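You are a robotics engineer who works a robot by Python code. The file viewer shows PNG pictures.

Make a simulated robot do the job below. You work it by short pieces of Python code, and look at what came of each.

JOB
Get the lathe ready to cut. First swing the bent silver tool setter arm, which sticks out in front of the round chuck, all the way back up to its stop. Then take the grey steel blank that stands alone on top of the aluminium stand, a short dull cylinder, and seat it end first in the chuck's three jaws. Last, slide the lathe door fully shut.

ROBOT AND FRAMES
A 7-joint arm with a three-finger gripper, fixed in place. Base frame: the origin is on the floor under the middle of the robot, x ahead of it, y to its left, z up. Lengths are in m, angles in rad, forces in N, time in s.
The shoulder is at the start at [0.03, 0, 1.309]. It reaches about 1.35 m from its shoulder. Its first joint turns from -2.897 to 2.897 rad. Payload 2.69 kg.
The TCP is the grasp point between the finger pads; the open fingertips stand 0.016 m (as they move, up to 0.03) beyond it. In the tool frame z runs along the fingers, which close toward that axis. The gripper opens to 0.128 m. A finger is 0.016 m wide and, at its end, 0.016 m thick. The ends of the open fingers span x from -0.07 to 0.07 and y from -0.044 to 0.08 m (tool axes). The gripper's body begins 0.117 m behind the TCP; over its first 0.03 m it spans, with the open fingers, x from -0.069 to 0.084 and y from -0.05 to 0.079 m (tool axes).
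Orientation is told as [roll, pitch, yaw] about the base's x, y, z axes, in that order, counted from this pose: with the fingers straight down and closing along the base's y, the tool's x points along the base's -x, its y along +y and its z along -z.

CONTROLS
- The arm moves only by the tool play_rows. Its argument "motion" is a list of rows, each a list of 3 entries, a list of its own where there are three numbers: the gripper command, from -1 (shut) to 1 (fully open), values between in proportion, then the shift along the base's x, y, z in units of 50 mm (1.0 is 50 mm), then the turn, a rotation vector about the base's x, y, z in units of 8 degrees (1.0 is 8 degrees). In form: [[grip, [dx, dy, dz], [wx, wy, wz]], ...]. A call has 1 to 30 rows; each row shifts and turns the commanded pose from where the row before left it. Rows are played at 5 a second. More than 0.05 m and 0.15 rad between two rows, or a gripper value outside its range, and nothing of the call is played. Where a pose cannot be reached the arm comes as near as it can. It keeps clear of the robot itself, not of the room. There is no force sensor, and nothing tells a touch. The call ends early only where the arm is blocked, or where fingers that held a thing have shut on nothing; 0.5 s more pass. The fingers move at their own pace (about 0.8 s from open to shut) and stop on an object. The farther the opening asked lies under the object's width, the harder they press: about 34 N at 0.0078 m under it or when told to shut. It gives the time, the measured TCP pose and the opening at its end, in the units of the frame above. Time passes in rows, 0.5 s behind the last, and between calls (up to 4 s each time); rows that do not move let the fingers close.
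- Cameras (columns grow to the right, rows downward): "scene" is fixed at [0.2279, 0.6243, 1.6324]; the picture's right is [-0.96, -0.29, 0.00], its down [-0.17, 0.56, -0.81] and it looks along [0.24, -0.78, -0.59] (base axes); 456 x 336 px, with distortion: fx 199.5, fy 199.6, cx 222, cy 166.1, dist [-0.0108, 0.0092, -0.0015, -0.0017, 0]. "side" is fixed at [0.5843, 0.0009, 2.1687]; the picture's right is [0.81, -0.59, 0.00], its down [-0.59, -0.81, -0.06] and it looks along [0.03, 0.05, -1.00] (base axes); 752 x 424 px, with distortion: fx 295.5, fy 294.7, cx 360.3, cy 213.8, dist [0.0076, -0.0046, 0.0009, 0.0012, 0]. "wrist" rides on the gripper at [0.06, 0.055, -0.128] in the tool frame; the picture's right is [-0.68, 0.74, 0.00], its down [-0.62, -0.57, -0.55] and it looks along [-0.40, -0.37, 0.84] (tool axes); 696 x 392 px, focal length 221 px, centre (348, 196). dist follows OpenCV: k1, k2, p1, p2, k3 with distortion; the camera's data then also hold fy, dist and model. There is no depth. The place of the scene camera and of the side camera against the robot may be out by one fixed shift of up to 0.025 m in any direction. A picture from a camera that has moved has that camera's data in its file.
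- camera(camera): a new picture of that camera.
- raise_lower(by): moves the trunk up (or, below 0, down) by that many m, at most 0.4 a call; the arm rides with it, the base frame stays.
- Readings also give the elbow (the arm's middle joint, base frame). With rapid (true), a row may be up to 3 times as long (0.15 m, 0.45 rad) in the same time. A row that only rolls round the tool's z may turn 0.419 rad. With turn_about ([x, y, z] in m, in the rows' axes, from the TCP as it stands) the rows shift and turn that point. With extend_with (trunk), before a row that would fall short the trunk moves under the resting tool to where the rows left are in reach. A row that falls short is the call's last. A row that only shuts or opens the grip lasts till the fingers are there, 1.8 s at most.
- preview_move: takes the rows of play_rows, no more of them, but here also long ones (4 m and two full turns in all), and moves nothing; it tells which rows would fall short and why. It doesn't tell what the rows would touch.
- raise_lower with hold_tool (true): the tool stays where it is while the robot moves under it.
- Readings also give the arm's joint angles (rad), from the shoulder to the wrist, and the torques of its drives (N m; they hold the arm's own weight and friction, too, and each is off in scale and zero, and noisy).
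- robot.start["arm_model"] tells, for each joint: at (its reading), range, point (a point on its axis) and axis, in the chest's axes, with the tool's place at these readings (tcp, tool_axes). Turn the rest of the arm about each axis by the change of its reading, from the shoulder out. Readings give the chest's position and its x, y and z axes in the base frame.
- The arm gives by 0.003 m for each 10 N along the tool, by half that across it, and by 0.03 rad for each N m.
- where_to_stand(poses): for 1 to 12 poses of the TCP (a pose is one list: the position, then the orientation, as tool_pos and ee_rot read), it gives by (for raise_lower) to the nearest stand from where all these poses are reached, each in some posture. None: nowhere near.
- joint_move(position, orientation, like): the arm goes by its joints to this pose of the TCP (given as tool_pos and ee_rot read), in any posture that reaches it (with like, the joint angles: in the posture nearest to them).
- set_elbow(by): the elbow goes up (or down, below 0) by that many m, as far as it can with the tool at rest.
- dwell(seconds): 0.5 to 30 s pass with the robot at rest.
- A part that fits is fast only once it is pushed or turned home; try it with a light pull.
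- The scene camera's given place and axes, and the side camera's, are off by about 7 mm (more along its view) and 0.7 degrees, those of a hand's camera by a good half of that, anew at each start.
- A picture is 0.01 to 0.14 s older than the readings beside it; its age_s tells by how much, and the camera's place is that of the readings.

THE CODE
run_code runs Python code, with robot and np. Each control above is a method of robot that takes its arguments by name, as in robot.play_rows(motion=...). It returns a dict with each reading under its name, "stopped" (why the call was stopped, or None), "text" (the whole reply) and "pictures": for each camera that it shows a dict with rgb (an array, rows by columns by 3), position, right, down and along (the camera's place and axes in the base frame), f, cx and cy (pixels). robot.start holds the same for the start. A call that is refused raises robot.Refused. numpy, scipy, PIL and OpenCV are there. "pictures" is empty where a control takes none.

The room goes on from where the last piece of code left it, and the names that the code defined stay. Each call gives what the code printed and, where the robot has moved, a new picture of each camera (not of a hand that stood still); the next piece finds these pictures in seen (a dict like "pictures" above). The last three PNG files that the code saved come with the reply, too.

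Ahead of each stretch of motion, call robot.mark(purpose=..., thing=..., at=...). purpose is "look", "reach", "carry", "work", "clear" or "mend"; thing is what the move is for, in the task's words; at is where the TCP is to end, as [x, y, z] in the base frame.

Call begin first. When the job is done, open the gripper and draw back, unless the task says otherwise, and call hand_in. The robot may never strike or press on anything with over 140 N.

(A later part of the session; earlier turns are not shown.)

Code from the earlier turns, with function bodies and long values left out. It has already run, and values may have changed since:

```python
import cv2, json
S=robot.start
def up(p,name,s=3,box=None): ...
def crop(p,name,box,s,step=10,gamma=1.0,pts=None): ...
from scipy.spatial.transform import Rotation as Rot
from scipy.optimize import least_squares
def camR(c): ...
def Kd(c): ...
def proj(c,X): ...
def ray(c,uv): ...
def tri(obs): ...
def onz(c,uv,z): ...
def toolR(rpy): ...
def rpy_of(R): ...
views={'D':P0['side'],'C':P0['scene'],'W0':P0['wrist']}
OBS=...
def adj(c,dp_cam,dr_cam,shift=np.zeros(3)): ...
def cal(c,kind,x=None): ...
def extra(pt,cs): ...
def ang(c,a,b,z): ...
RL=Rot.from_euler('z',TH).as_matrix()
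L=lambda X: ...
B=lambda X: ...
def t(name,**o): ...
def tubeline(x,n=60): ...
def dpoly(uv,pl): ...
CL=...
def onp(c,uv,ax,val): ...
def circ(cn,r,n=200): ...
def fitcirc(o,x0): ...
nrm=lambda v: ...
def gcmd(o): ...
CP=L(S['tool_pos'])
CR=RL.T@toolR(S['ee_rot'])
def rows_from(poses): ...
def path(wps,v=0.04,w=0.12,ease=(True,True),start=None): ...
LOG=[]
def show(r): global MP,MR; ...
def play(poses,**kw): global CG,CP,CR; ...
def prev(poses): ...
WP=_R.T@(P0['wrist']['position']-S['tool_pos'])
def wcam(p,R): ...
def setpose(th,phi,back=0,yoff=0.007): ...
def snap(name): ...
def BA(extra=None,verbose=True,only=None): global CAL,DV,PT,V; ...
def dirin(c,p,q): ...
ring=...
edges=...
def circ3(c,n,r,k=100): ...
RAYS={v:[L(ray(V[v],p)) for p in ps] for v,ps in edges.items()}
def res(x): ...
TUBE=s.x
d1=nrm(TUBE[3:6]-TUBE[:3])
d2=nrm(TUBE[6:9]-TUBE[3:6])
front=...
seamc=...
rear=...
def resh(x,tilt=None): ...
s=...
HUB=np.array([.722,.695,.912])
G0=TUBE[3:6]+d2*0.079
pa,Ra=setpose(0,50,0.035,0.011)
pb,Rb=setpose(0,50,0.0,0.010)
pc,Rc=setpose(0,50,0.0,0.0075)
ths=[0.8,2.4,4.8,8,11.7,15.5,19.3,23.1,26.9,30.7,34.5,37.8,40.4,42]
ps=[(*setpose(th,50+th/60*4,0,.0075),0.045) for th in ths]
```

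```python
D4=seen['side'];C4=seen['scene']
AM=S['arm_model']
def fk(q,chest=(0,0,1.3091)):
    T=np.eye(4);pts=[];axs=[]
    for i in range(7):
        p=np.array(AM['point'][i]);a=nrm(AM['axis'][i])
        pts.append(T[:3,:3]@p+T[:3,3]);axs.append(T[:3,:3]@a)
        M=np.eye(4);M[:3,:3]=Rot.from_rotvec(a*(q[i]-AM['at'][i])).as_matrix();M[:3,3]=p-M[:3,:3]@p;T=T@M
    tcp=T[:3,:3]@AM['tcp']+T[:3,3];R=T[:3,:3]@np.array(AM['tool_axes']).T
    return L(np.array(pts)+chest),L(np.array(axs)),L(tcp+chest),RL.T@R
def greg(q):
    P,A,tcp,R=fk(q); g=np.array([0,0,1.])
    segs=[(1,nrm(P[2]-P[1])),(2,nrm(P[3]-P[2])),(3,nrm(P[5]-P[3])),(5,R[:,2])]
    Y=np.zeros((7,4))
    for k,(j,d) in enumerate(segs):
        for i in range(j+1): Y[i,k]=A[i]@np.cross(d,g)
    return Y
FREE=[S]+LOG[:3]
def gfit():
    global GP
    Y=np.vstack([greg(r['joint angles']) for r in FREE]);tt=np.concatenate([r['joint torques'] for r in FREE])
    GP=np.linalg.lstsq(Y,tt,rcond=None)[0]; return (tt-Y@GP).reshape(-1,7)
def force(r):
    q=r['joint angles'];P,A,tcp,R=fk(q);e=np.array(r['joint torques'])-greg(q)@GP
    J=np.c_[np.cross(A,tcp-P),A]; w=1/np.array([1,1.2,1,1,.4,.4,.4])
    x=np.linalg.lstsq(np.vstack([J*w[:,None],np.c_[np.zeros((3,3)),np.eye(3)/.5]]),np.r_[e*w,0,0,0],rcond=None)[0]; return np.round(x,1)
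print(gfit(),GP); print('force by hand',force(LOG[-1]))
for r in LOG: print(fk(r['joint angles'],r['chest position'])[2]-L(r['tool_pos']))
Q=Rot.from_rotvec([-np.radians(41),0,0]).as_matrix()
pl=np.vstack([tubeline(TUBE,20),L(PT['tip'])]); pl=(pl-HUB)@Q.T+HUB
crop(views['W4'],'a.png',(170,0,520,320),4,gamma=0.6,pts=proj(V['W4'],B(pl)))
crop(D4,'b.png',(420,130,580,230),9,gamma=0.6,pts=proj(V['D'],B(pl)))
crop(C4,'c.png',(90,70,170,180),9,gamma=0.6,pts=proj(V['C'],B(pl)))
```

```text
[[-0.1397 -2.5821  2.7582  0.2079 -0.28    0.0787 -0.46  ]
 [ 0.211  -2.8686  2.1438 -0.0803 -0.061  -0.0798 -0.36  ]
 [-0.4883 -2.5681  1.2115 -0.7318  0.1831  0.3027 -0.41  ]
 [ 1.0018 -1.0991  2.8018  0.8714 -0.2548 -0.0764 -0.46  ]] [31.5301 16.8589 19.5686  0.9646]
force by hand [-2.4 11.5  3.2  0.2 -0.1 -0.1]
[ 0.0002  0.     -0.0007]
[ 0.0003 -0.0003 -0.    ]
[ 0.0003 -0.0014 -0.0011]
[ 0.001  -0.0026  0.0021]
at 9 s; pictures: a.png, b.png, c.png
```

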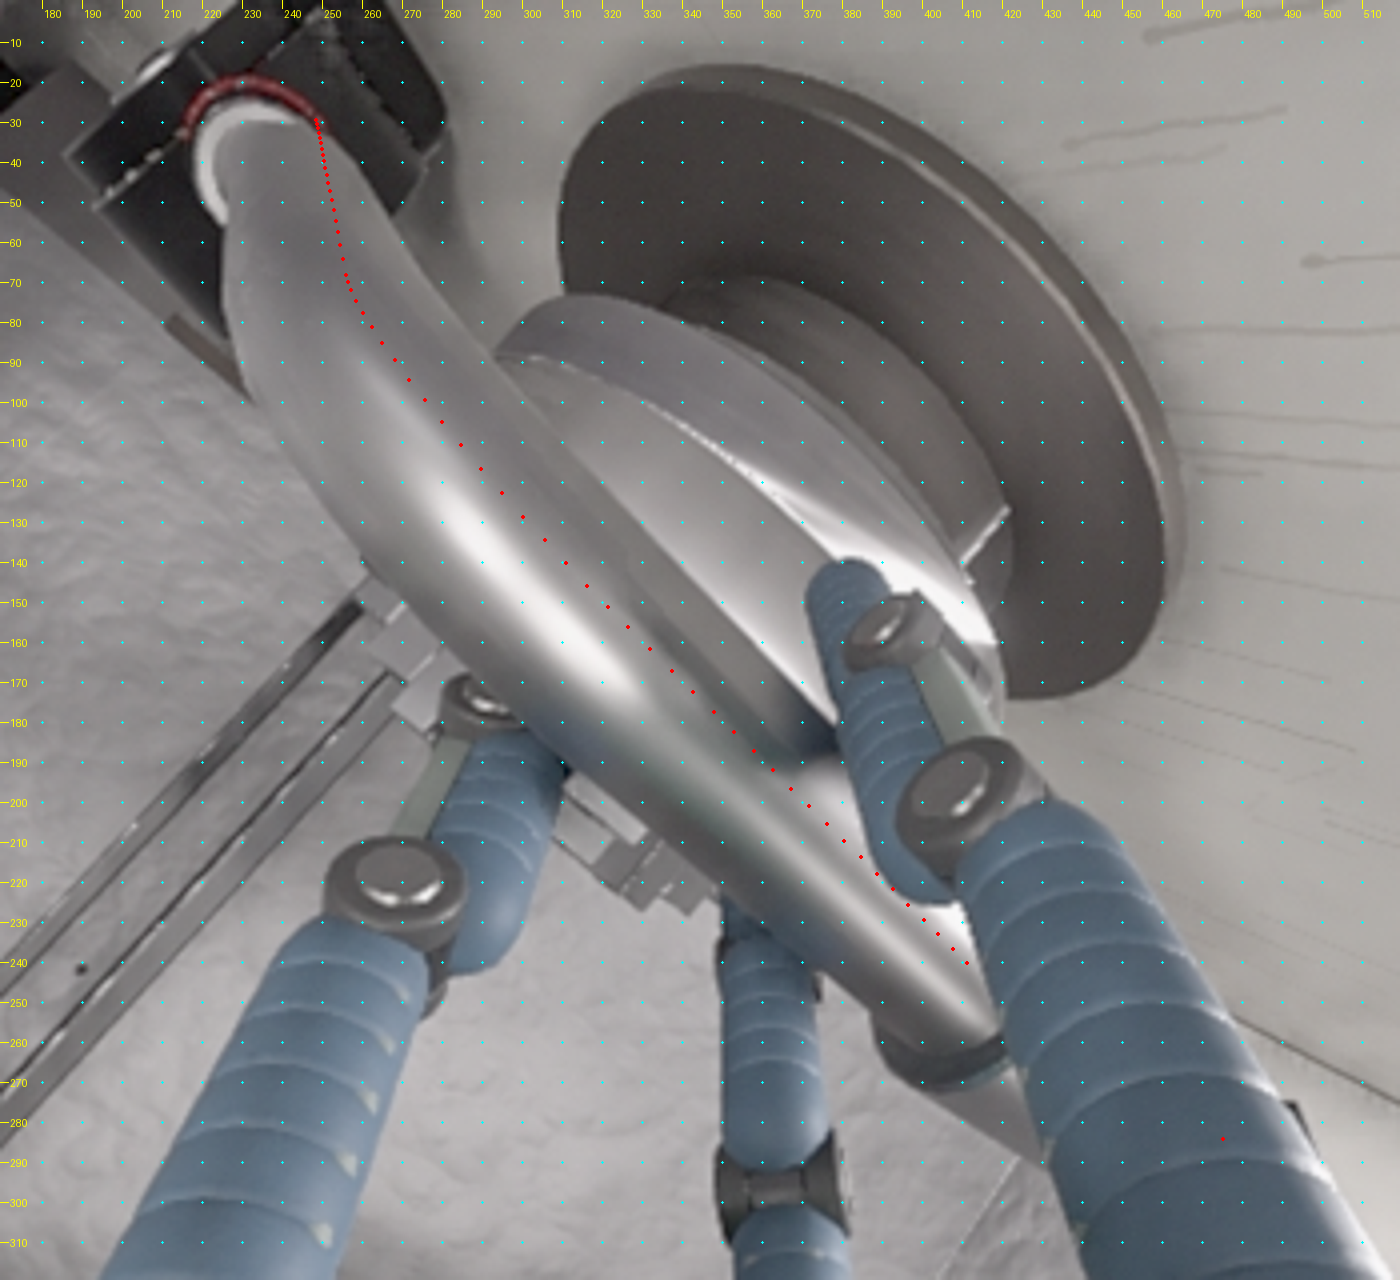

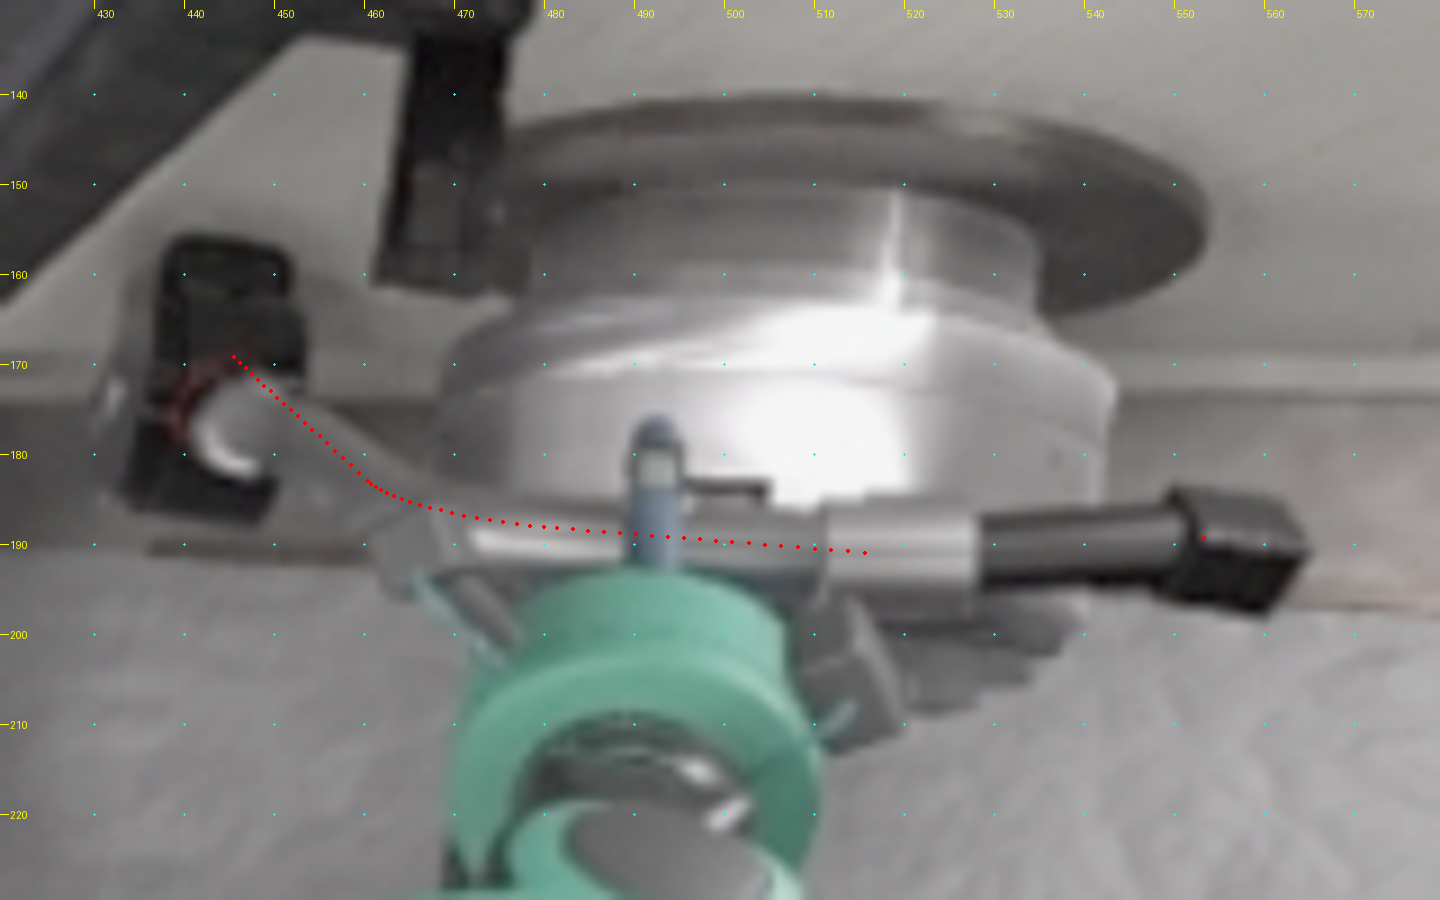

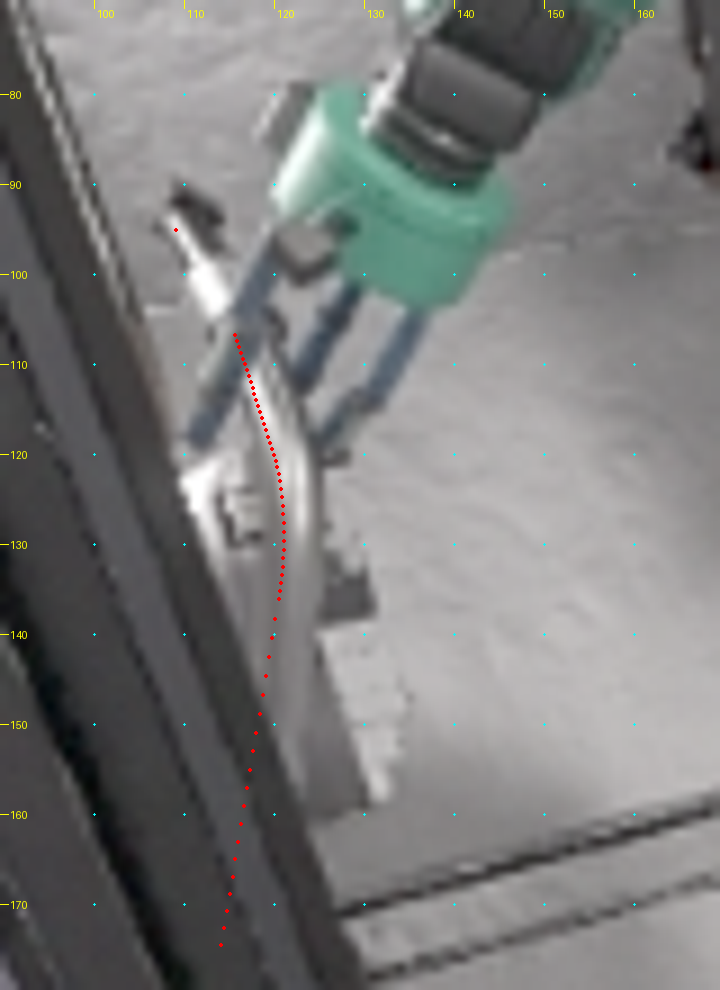

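```python
def raydist(c,uvs,pl,rad):
    e=pl-L(c['position']);r=[]
    for uv in uvs:
        d=L(ray(c,uv));al=e@d;dist=np.linalg.norm(e-al[:,None]*d,axis=1);i=dist.argmin();r.append((dist[i]-rad)/al[i]*250)
    return r
def rotp(X,h,th): return (X-h)@Rot.from_rotvec([-np.radians(th),0,0]).as_matrix().T+h
e4=[(226,60),(227,88),(235,102),(260,138),(290,170),(330,208),(385,251),(262,45),(280,70),(300,96),(340,140),(370,172)]
r4=[(216,32),(219,24.5),(226,20),(234,19.7),(243,24),(249,30)]
def res(x):
    h=np.array([.722,x[0],x[1]]);pl=rotp(tubeline(TUBE,150),h,x[2])
    r=[.4*v for v in raydist(V['W4'],e4,pl,TUBE[10])]
    cc=B(rotp(circ3(TUBE[:3],d1,TUBE[11]),h,x[2]))
    r+=[.7*dpoly(np.array(p),proj(V['W4'],cc)) for p in r4]
    r+=[dpoly(np.array(p),proj(V['D'],cc)) for p in [(439.5,178),(439.5,174),(443,170.5)]]
    tp=B(rotp(L(PT['tip']),h,x[2])); r+=list(proj(V['D'],tp)[0]-(556,190))+list(proj(V['C'],tp)[0]-(110.5,92.5))
    tp=B(rotp(L(PT['collar']),h,x[2])); r+=list(proj(V['D'],tp)[0]-(519.5,190.3))
    return np.array(r)
s=least_squares(res,[.695,.93,41],x_scale=[.01,.01,1]);print(s.x,np.round(s.fun,1))
H2=np.array([.722,*s.x[:2]]);th2=s.x[2]
g=rotp(G0,H2,th2);print('G',g,'in tool',MR.T@(g-MP),'tip',rotp(L(PT['tip']),H2,th2))
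t('streak1',W4=(497.7,64.8),W1=(1549/2.4-.5,208/2.4-.5))
t('streak2',W4=(458,8.3),W1=(1421/2.4-.5,187/2.4-.5))
t('wall dot',W4=(1348/2.4-.5,691/2.4-.5),W2=(566.3,119.7),W3=(1445/2.4-.5,315/2.4-.5),D=(1428/2.2-.5,361/2.2-.5))
t('strip dot',W4=(1296/2.4-.5,735/2.4-.5),W2=(553.6,148.6),W3=(1408/2.4-.5,391.5/2.4-.5),D=(1458/2.2-.5,400/2.2-.5))
for th in (55,60,62,65,68,70): print(th,rotp(G0,H2,th),rotp(L(PT['tip']),H2,th))
```

```text
[ 0.6914  0.9571 45.1657] [-0.8 -0.4 -0.8 -0.2  0.   1.2  0.3  2.2  1.5  0.3 -0.3 -0.7  0.4  0.3
 -0.1 -0.3 -0.5 -0.6  0.4  0.2 -0.2  1.  -0.6 -2.  -0.6 -0.9  0.6]
G [0.8005 0.5866 1.2843] in tool [-0.006   0.0084 -0.0198] tip [0.9495 0.6031 1.3454]
streak1 [1.0479 1.1685 1.1066] [array([  6.3, -24.6]), array([-12.3,  26.4])]
streak2 [0.9926 1.2406 0.9596] [array([-0.5,  1.2]), array([ 0.7, -1.3])]
wall dot [1.3736 0.7764 1.2382] [array([-77.6, -37.8]), array([20.3,  5.1]), array([24.6,  4.9]), array([23.8, -3.5])]
strip dot [1.4203 0.7197 1.2284] [array([-69. , -36.1]), array([18.7,  4.9]), array([23.1,  5.1]), array([19.9, -1.3])]
55 [0.8005 0.644  1.2974] [0.9495 0.6707 1.3548]
60 [0.8005 0.6738 1.3002] [0.9495 0.7055 1.355 ]
62 [0.8005 0.6858 1.3006] [0.9495 0.7194 1.3543]
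65 [0.8005 0.7038 1.3004] [0.9495 0.7401 1.3523]
68 [0.8005 0.7218 1.2993] [0.9495 0.7607 1.3492]
70 [0.8005 0.7337 1.2981] [0.9495 0.7744 1.3466]
at 9 s; pictures: none, as the robot has not moved
```

```python
t('wall dot',W2=(566.3,119.7),W3=(1445/2.4-.5,315/2.4-.5),D=(1428/2.2-.5,361/2.2-.5))
HUB=H2.copy()
q,Q=setpose(45.7,52.8,-0.0195,.008); print(q-CP,Rot.from_matrix(Q@CR.T).as_rotvec())
def sp(th): return (*setpose(th,np.interp(th,[45,60],[52.8,55]),np.interp(th,[45.7,58],[-.0195,-.010]),.008),0.045)
robot.mark(purpose='work',thing='tool setter arm',at=B(sp(62)[0]).tolist())
r=play([sp(th) for th in (47,49.3,52,54.7,56.8,58)]); f=force(r); print(58,f)
TH_NOW=58
while TH_NOW<65 and f[1]<22 and not r['stopped'] and (CP-MP)[1]<0.0055:
    TH_NOW+=1.5; r=play([sp(TH_NOW)]); f=force(r); print(TH_NOW,f)
snap('W5'); up(views['W5'],'a.png',2.4)
```

```text
wall dot [1.3355 0.766  1.2005] [array([-0.1, -0.1]), array([ 0.1, -0.3]), array([0.3, 0.5])]
[0.0058 0.0008 0.0013] [-0.0056  0.0008  0.0233]
t 10.4 stopped None tcp [0.8058 0.6584 1.2818] err mm [ 0.7 -2.5 -5.7] rot err [-0.0024  0.0031  0.0063] gap 0.0459
 q [0.187, 0.545, 0.347, 1.124, 0.592, 0.644, -0.021] tau [-7.61, -60.17, -41.04, -26.63, 2.68, -1.18, -0.31] elbow [0.3413 0.2347 1.6835] chest z 1.3089
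58 [-1.2  8.9  9.   0.2 -0.   0.1]
t 11.0 stopped None tcp [0.8069 0.6677 1.2814] err mm [ 1.8 -2.1 -6.7] rot err [0.0002 0.0054 0.0056] gap 0.0459
 q [0.18, 0.564, 0.337, 1.103, 0.581, 0.661, -0.009] tau [-6.41, -59.04, -40.52, -25.59, 2.4, -1.2, -0.18] elbow [0.3459 0.2409 1.6775] chest z 1.3089
59.5 [-0.6  7.9  7.6  0.2  0.   0. ]
t 11.6 stopped None tcp [0.8053 0.6754 1.2814] err mm [ 0.2 -3.4 -7.2] rot err [-0.0044  0.0065  0.0053] gap 0.0459
 q [0.171, 0.581, 0.326, 1.086, 0.562, 0.674, 0.01] tau [-8.2, -61.15, -42.29, -26.42, 2.7, -1.03, -0.33] elbow [0.3457 0.2464 1.6705] chest z 1.3089
61.0 [-2.1  8.8  9.4  0.1 -0.   0.1]
t 12.2 stopped None tcp [0.8058 0.6864 1.2832] err mm [ 0.7 -1.5 -5.5] rot err [-0.0055  0.0059  0.0074] gap 0.0459
 q [0.164, 0.599, 0.316, 1.065, 0.553, 0.689, 0.019] tau [-6.22, -59.37, -40.51, -25.27, 2.2, -1.09, -0.28] elbow [0.3483 0.2514 1.6703] chest z 1.309
62.5 [-0.7  7.4  7.1  0.1  0.   0.1]
t 12.9 stopped None tcp [0.806  0.6949 1.2826] err mm [ 1.  -2.  -6.1] rot err [-0.0007  0.0038  0.0056] gap 0.0459
 q [0.159, 0.614, 0.309, 1.047, 0.555, 0.7, 0.021] tau [-4.85, -60.74, -40.87, -25.91, 2.26, -1.76, -0.29] elbow [0.3494 0.2581 1.6647] chest z 1.3089
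64.0 [ 1.   7.2  7.3  0.2 -0.   0.1]
t 13.5 stopped None tcp [0.807  0.7055 1.2813] err mm [ 2.  -0.4 -7.1] rot err [-0.0025  0.0055  0.0067] gap 0.0459
 q [0.152, 0.637, 0.297, 1.025, 0.545, 0.719, 0.035] tau [-6.55, -61.69, -40.83, -24.76, 2.49, -0.6, -0.19] elbow [0.3539 0.261  1.6596] chest z 1.3089
65.5 [-3.1  5.9  8.   0.2  0.1  0.1]
at 14 s; pictures: scene, wrist, side, a.png
```

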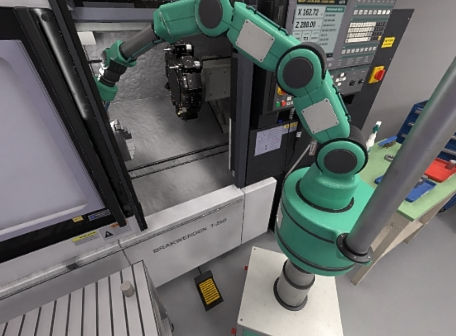

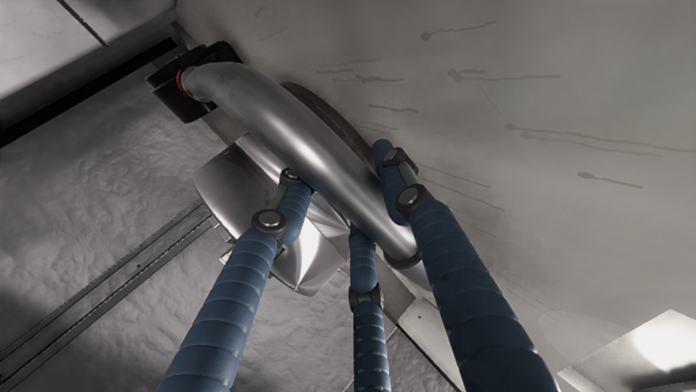

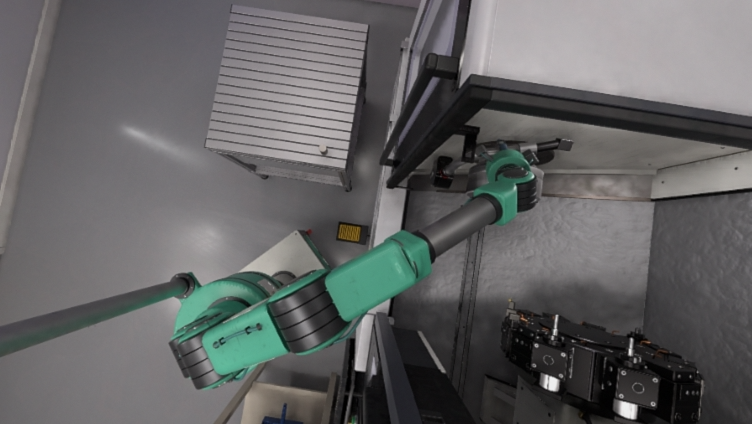

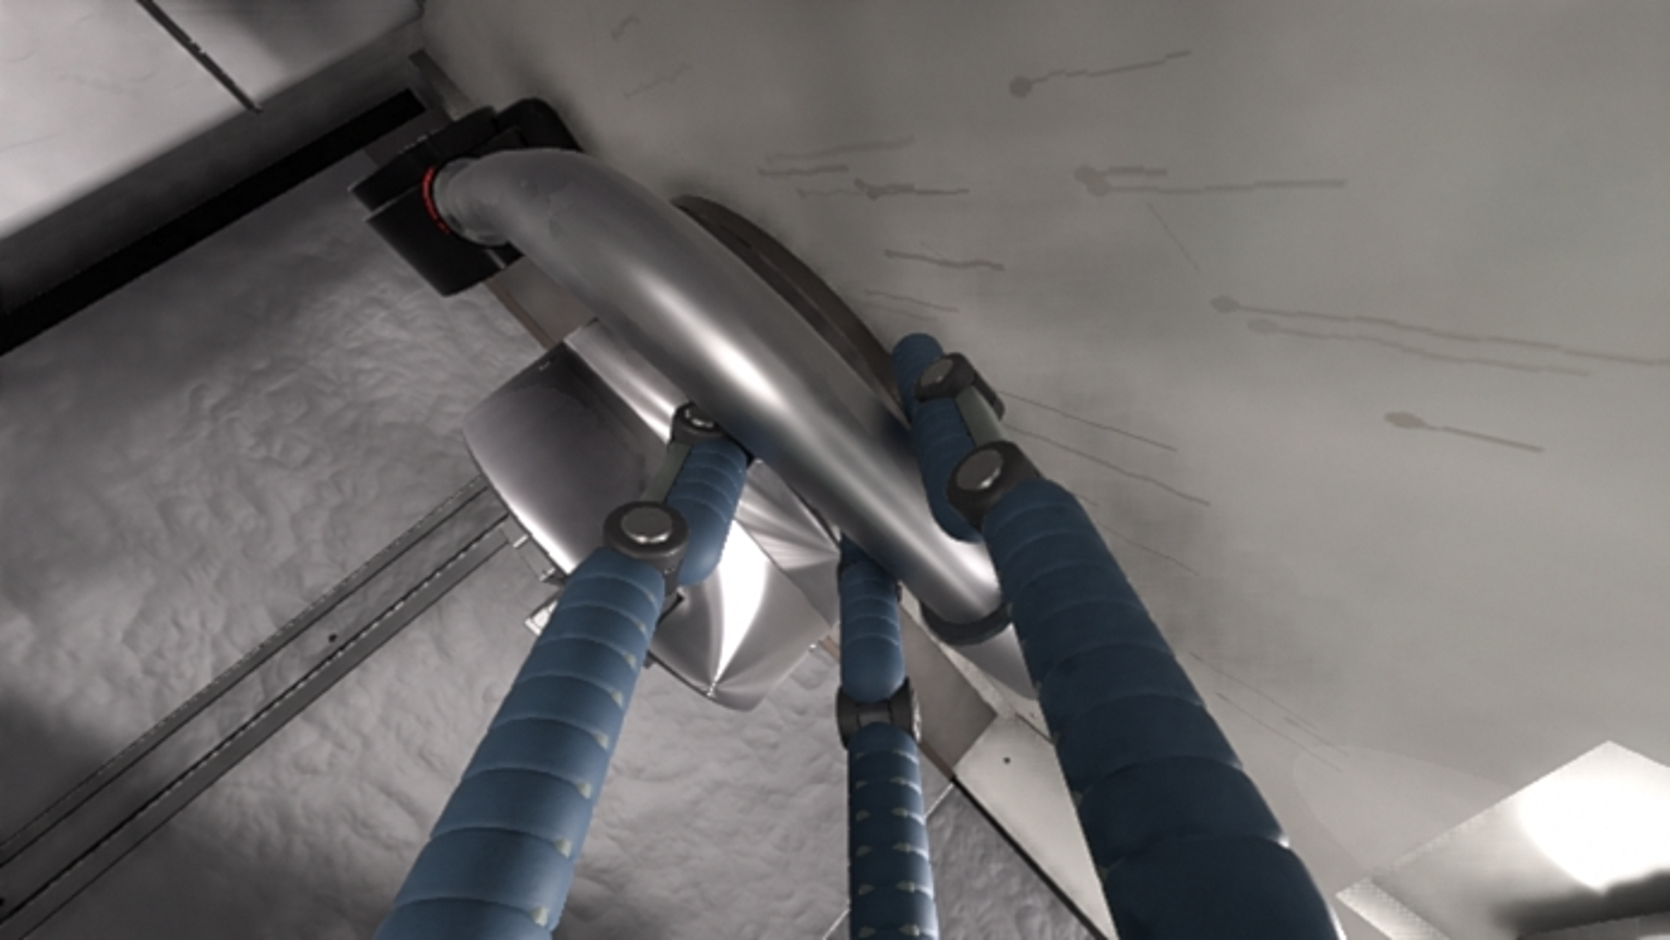

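```python
D5=seen['side'];C5=seen['scene']
u24=lambda x,y:(x/2.4-.5,y/2.4-.5)
t('streakA',W4=u24(1101,21),W5=u24(1021,87))
t('streakB',W4=u24(1195,156.5),W5=u24(1223,304))
t('streakC',W4=u24(1050,87),W5=u24(1085,175))
t('streakA2',W4=u24(1101,21),W5=u24(868,189))
t('streakB2',W4=u24(1195,156.5),W5=u24(868,189))
t('streakB3',W4=u24(1195,156.5),W5=u24(889,254))
print('W4 on wall'); 
for uv in [(1101,21),(1195,156.5),(1050,87),(1436,144),(1460,199),(1375,408),(1396,447)]:
    X=onp(V['W4'],u24(*uv),1,.766); print(uv,X,(proj(V['W5'],B(X))+.5)*2.4)
e5=[u24(*p) for p in [(530,258),(600,320),(690,402),(770,467),(900,580),(560,149),(620,171),(700,228),(800,310),(880,390)]]
def fitth(c,e,th0):
    s=least_squares(lambda x:raydist(c,e,rotp(tubeline(TUBE,150),HUB,x[0]),TUBE[10]),[th0]);print('angle',s.x,np.round(s.fun,1));return s.x[0]
th=fitth(V['W5'],e5,64)
g=rotp(G0,HUB,th);print(g,MR.T@(g-MP),'tip',rotp(L(PT['tip']),HUB,th),'fingertip',MP+MR@[0,.031,.021]+[0,.008,0])
pl=rotp(np.vstack([tubeline(TUBE,20),L(PT['tip'])]),HUB,th)
crop(D5,'b.png',(420,110,590,210),9,gamma=0.6,pts=proj(V['D'],B(pl)))
```

```text
streakA [0.9367 1.2037 0.9619] [array([-10.3, -14.7]), array([ 8.7, 17.1])]
streakB [2.1007 2.531  0.5182] [array([5.4, 7.1]), array([-4.6, -7.8])]
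streakC [ 6.8862 12.4498 -7.0707] [array([-0.2, -0.2]), array([0.1, 0.2])]
streakA2 [0.7822 0.7826 1.2294] [array([ -8. , -11.3]), array([ 6.4, 12.6])]
streakB2 [0.8042 0.775  1.2477] [array([-28.5, -39.1]), array([22.8, 42.4])]
streakB3 [0.8082 0.7633 1.2601] [array([-20.6, -27.9]), array([16.3, 29.8])]
W4 on wall
(1101, 21) [0.7851 0.766  1.2453] [[882.5824 256.6959]]
(1195, 156.5) [0.836 0.766 1.275] [[984.8659 391.8431]]
(1050, 87) [0.8036 0.766  1.2221] [[861.2491 294.794 ]]
(1436, 144) [0.836  0.766  1.3387] [[1167.7964  454.2742]]
(1460, 199) [0.8539 0.766  1.3479] [[1201.5074  508.0205]]
(1375, 408) [0.9568 0.766  1.3475] [[1188.9657  657.5257]]
(1396, 447) [0.9806 0.766  1.359 ] [[1216.2851  698.0001]]
angle [64.8117] [-2.3 -0.5  1.5  0.  -0.1 -1.1 -0.6 -1.4  0.4  1.5]
[0.8005 0.7027 1.3005] [ 0.0001  0.0091 -0.0183] tip [0.9495 0.7388 1.3525] fingertip [0.8014 0.7505 1.2797]
at 14 s; pictures: b.png
```

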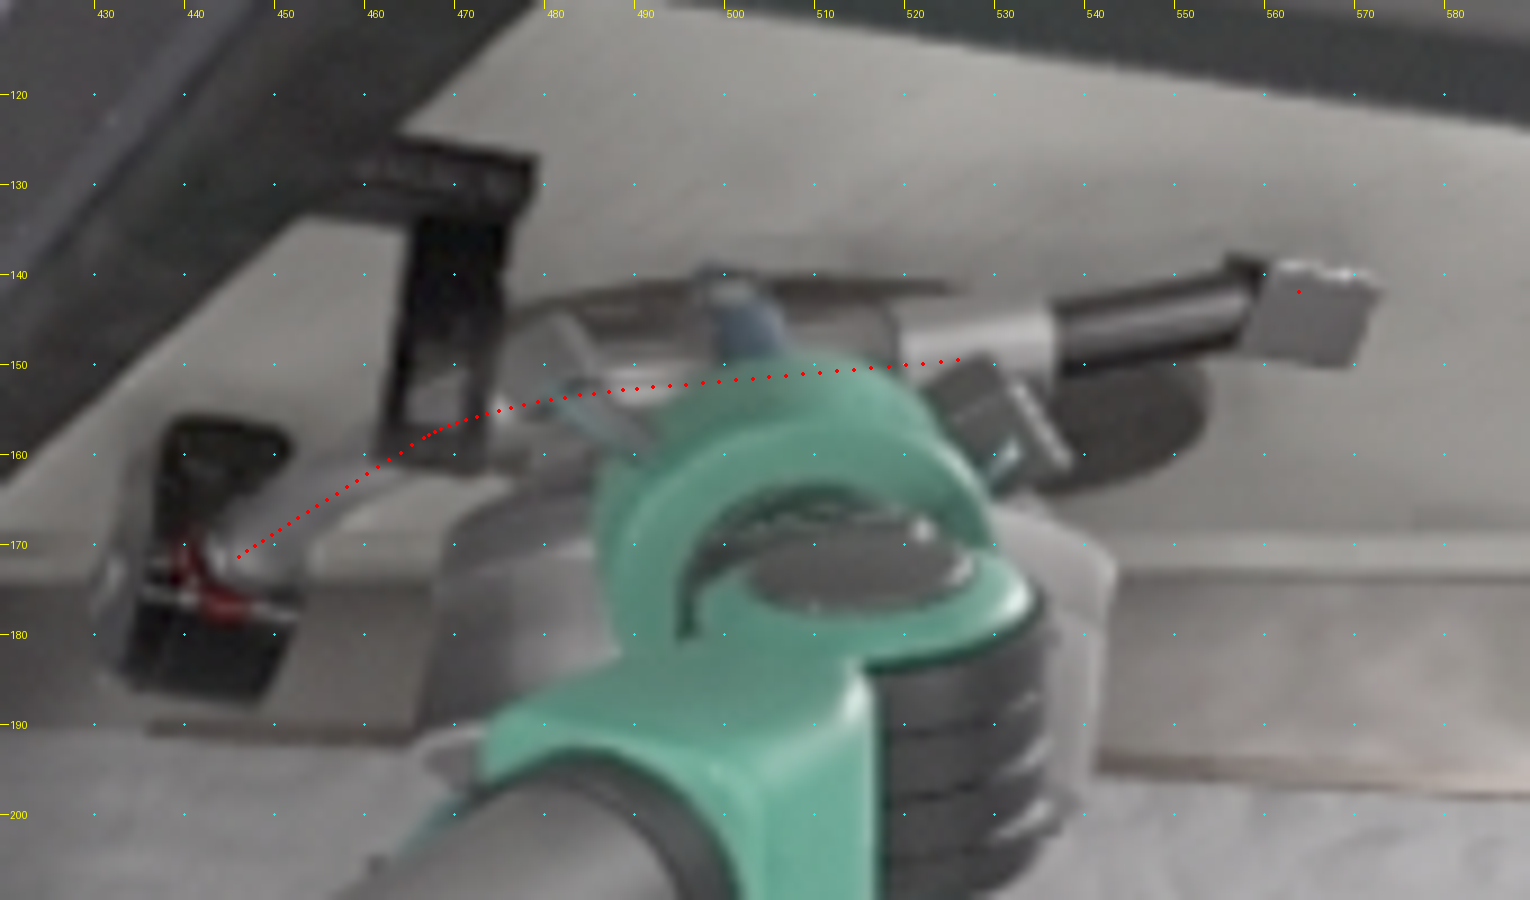

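```python
t('streak',W4=u24(1101,21),W5=u24(889,254)); t('streak',W4=u24(1460,199),W5=u24(1209,504))
TH_NOW=67.0; r=play([sp(TH_NOW)]); print(force(r)); snap('W6'); up(views['W6'],'a.png',2.4)
D6=robot.camera(camera='side')['pictures']['side']
crop(D6,'b.png',(420,110,590,210),9,gamma=0.6,pts=proj(V['D'],B(pl)))
```

```text
streak [0.7872 0.7706 1.2426] [array([0.1, 0.1]), array([-0.1, -0.1])]
streak [0.8577 0.7709 1.3475] [array([0.1, 0.1]), array([-0.1, -0.1])]
t 14.2 stopped None tcp [0.8062 0.7109 1.2822] err mm [ 1.2 -4.  -5.6] rot err [-0.0031  0.0052  0.0043] gap 0.0467
 q [0.147, 0.651, 0.29, 1.007, 0.541, 0.731, 0.04] tau [-13.63, -62.19, -41.56, -26.71, 4.17, -1.44, -0.54] elbow [0.3579 0.2687 1.6575] chest z 1.309
[-2.3 15.7  7.2  0.4 -0.   0.2]
at 14 s; pictures: scene, wrist, side, a.png, b.png
```

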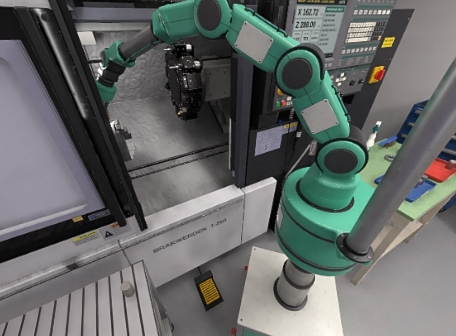

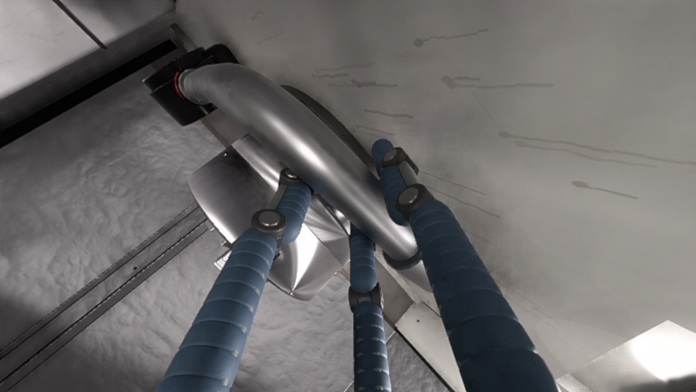

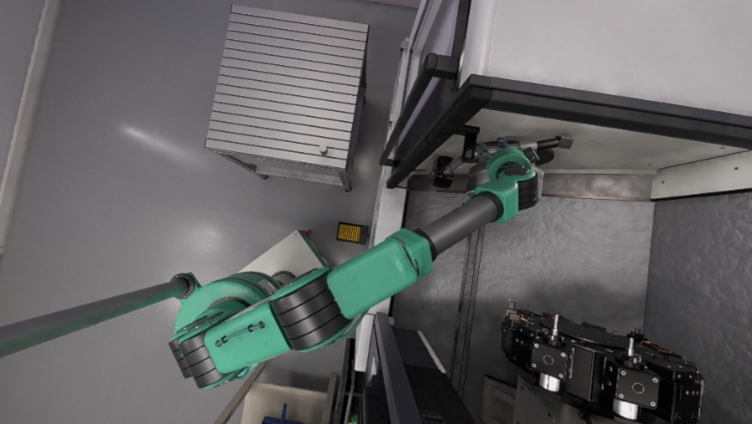

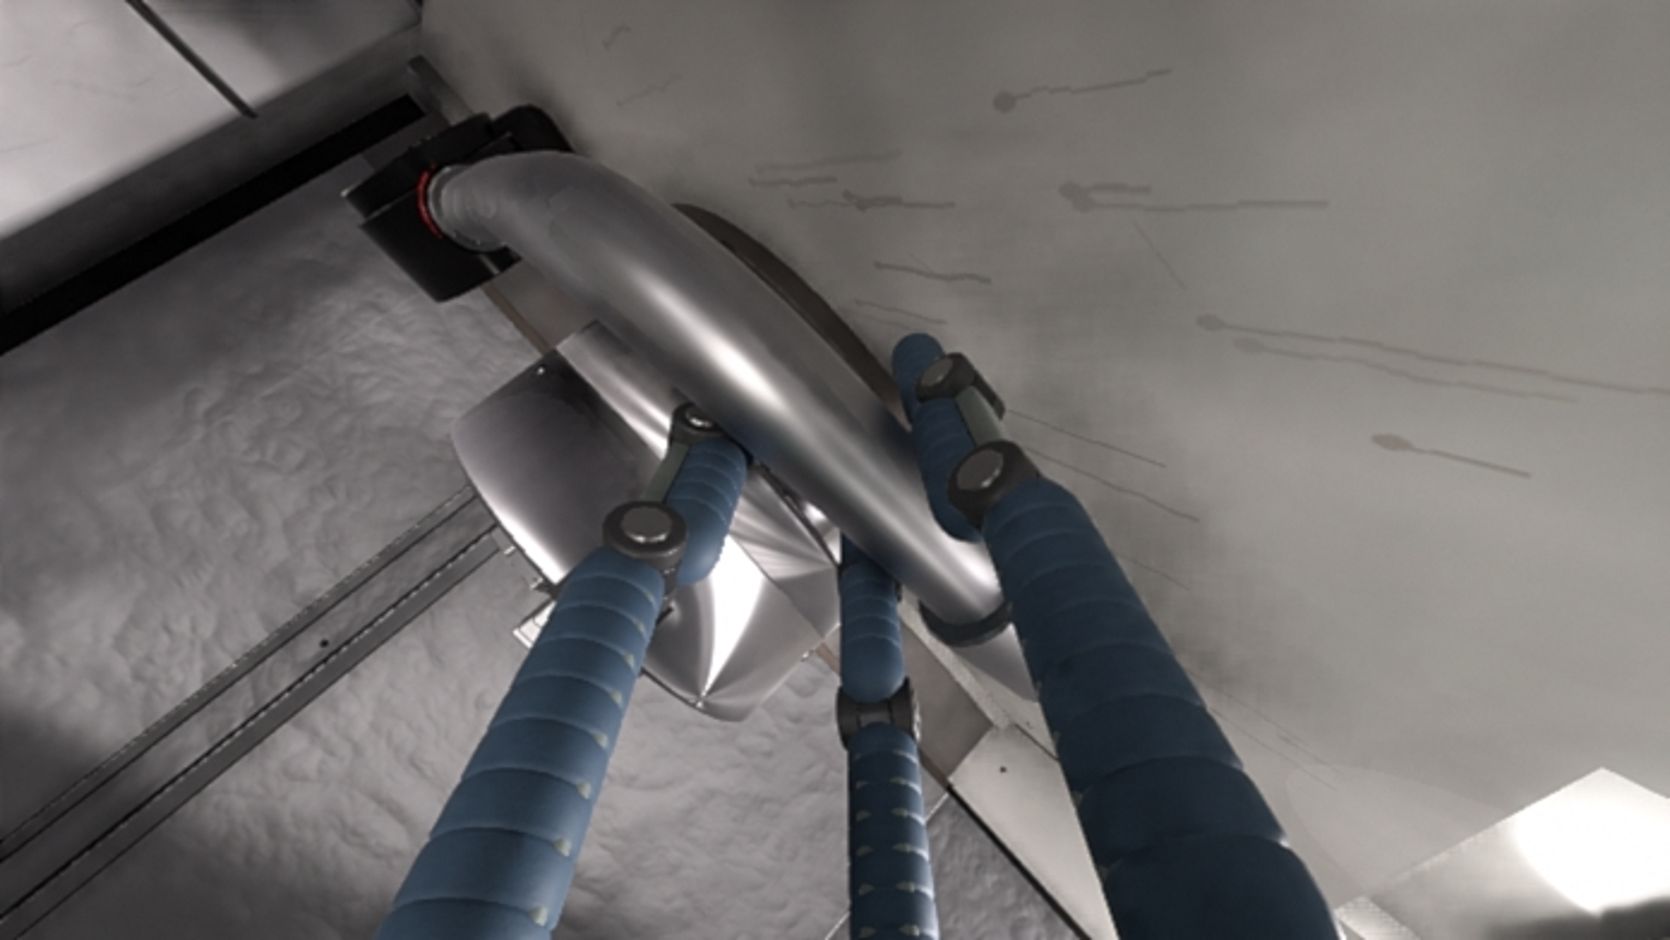

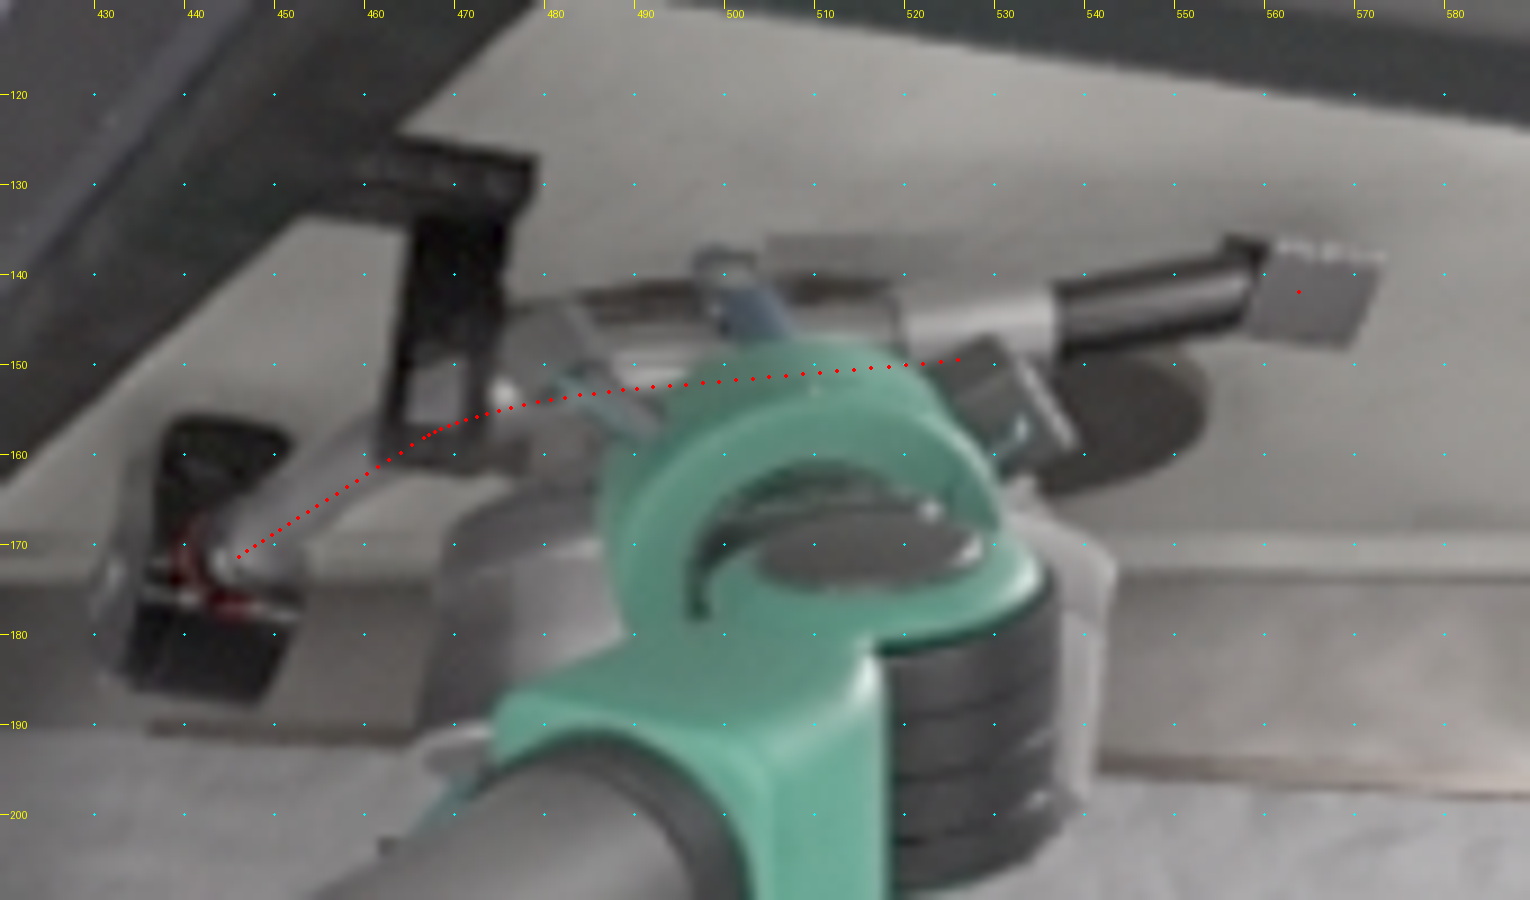

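```python
TH_NOW=67.7; r=play([sp(TH_NOW)]); print(force(r))
D7=robot.camera(camera='side')['pictures']['side']
def shift(a,b,box):
    g=lambda p:cv2.cvtColor(p['rgb'],cv2.COLOR_RGB2GRAY)[box[1]:box[3],box[0]:box[2]].astype(np.float32)
    return cv2.findTransformECC(g(a),g(b),np.eye(2,3,dtype=np.float32),cv2.MOTION_TRANSLATION,(3,100,1e-6),None,1)[1][:,2]
TB=(554,130,582,156)
print(shift(D5,D6,TB),shift(D6,D7,TB))
crop(D7,'a.png',(305,130,340,165),25,gamma=1.3,step=5); crop(C5,'b.png',(108,270,148,305),25,gamma=1.3,step=5)
```

```text
t 14.5 stopped None tcp [0.8063 0.711  1.2821] err mm [ 1.3 -8.1 -5.4] rot err [-0.0007  0.0035 -0.0012] gap 0.0467
 q [0.147, 0.653, 0.29, 1.007, 0.539, 0.73, 0.044] tau [-20.22, -62.3, -42.97, -28.74, 5.07, -1.69, -0.37] elbow [0.3574 0.2649 1.6531] chest z 1.308
[-2.6 23.6  7.5  0.2  0.   0.1]
[ 0.0559 -2.2128] [-0.009  -0.0135]
at 15 s; pictures: scene, wrist, side, a.png, b.png
```

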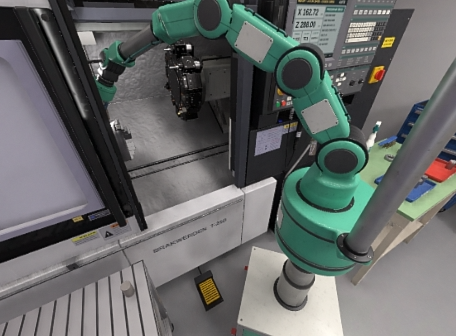

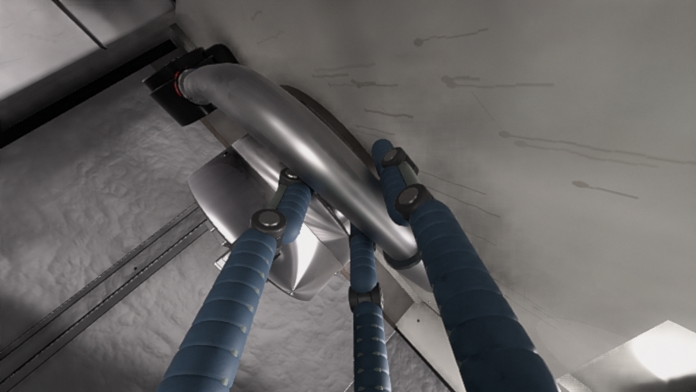

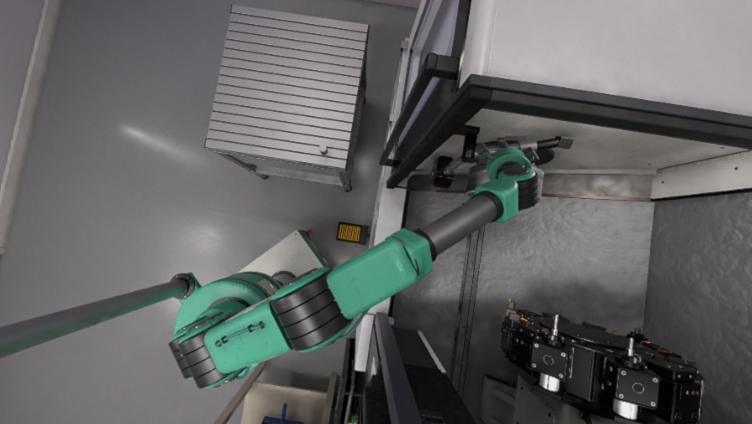

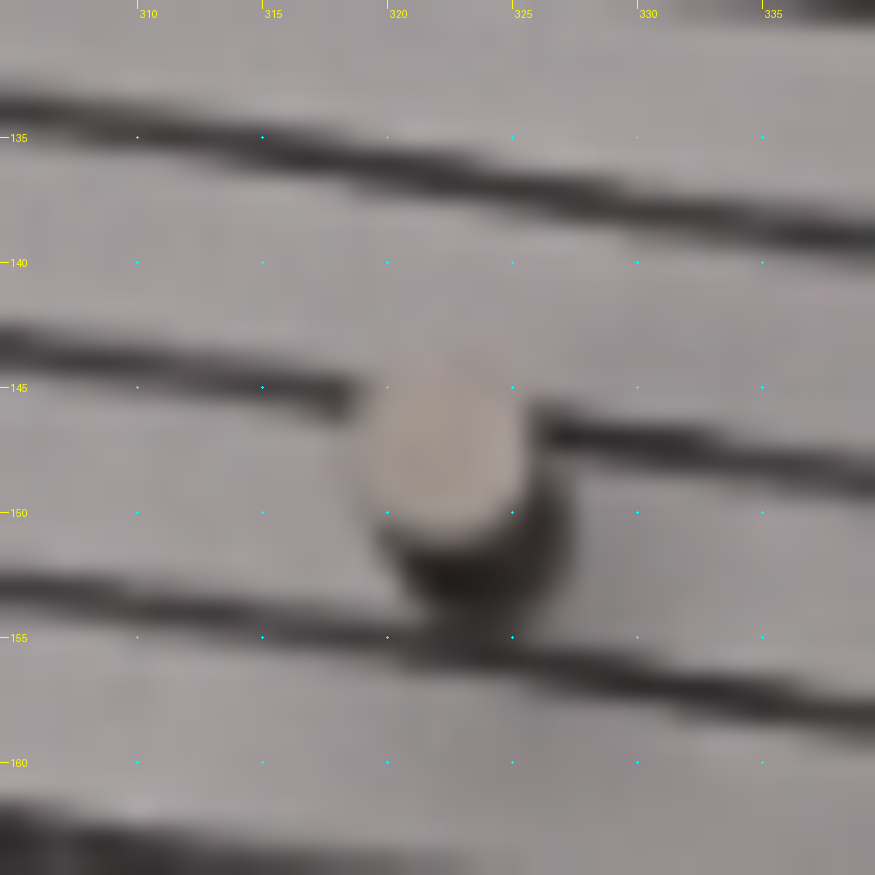

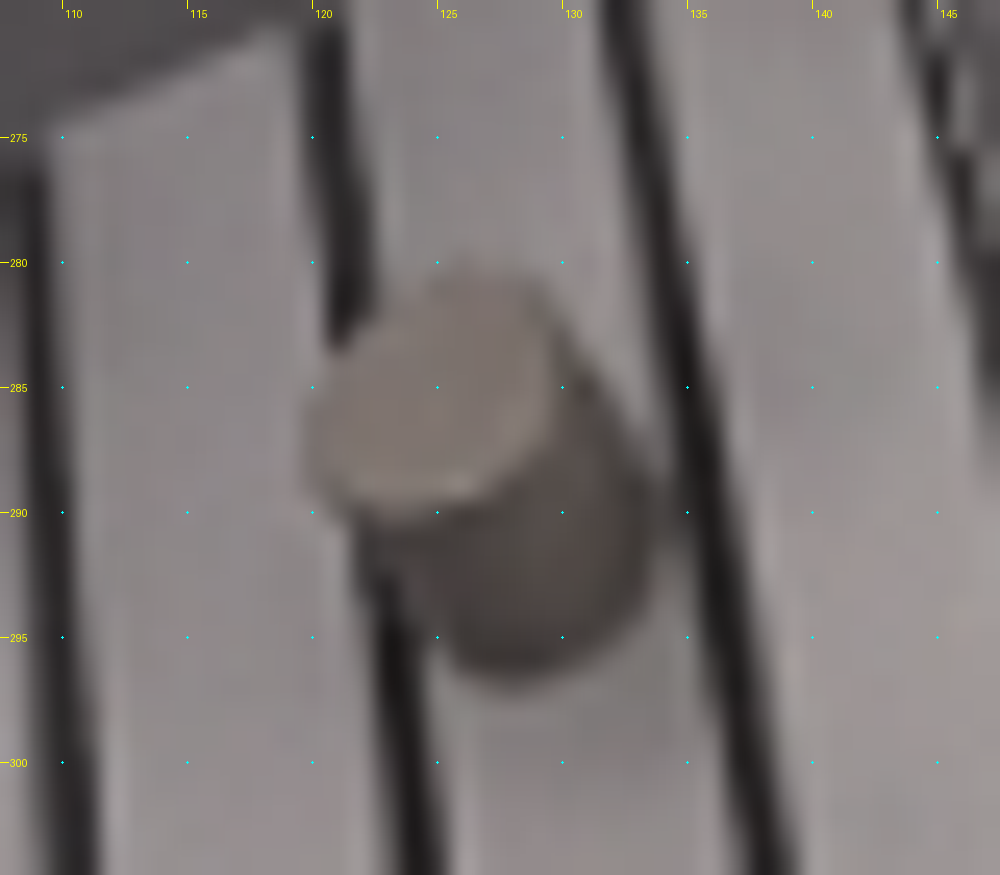

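```python
top={'D':[(318.3,147),(319.5,150),(322.3,151.4),(324.8,150),(325.7,147.3),(325.3,145.7),(318.6,145.5)],'C':[(119.6,287.5),(121,289.7),(123.5,290.3),(127,289.2),(129.5,286),(129.7,283),(127,280.2),(122.5,282),(121,283.7)]}
bot={'D':[(320.8,153.3),(324,154.8),(326.5,153.5),(327.5,150.7)],'C':[(125,295.5),(128,297),(131.5,295.7),(133.5,293),(133.8,290)]}
def res(x):
    r=[]
    for o,z in ((top,x[2]),(bot,x[3])):
        cc=B(circ3(np.array([x[0],x[1],z]),[0,0,1],x[4]))
        for v,ps in o.items():
            q=proj(V[v],cc); r+=[dpoly(np.array(p),q) for p in ps]
    return np.r_[r,(x[3]-.8005)/.004]
s=least_squares(res,[.194,.755,.857,.8,.018],x_scale=.01);print(s.x,np.round(s.fun,1))
crop(views['W3'],'a.png',(365,0,600,135),7,gamma=0.6)
crop(views['W2'],'b.png',(325,280,505,392),8,gamma=0.45)
crop(views['W1'],'c.png',(265,280,425,392),8,gamma=0.45)
```

```text
[0.1935 0.7551 0.8593 0.8007 0.0174] [-0.  -0.1  0.3 -0.  -0.3 -0.3  0.1  0.3 -0.  -0.   0.3  0.1 -0.3  0.
  0.   0.   0.1  0.4  0.3  0.1 -0.1 -0.2  0.  -0.1 -0.4  0. ]
at 15 s; pictures: a.png, b.png, c.png
```

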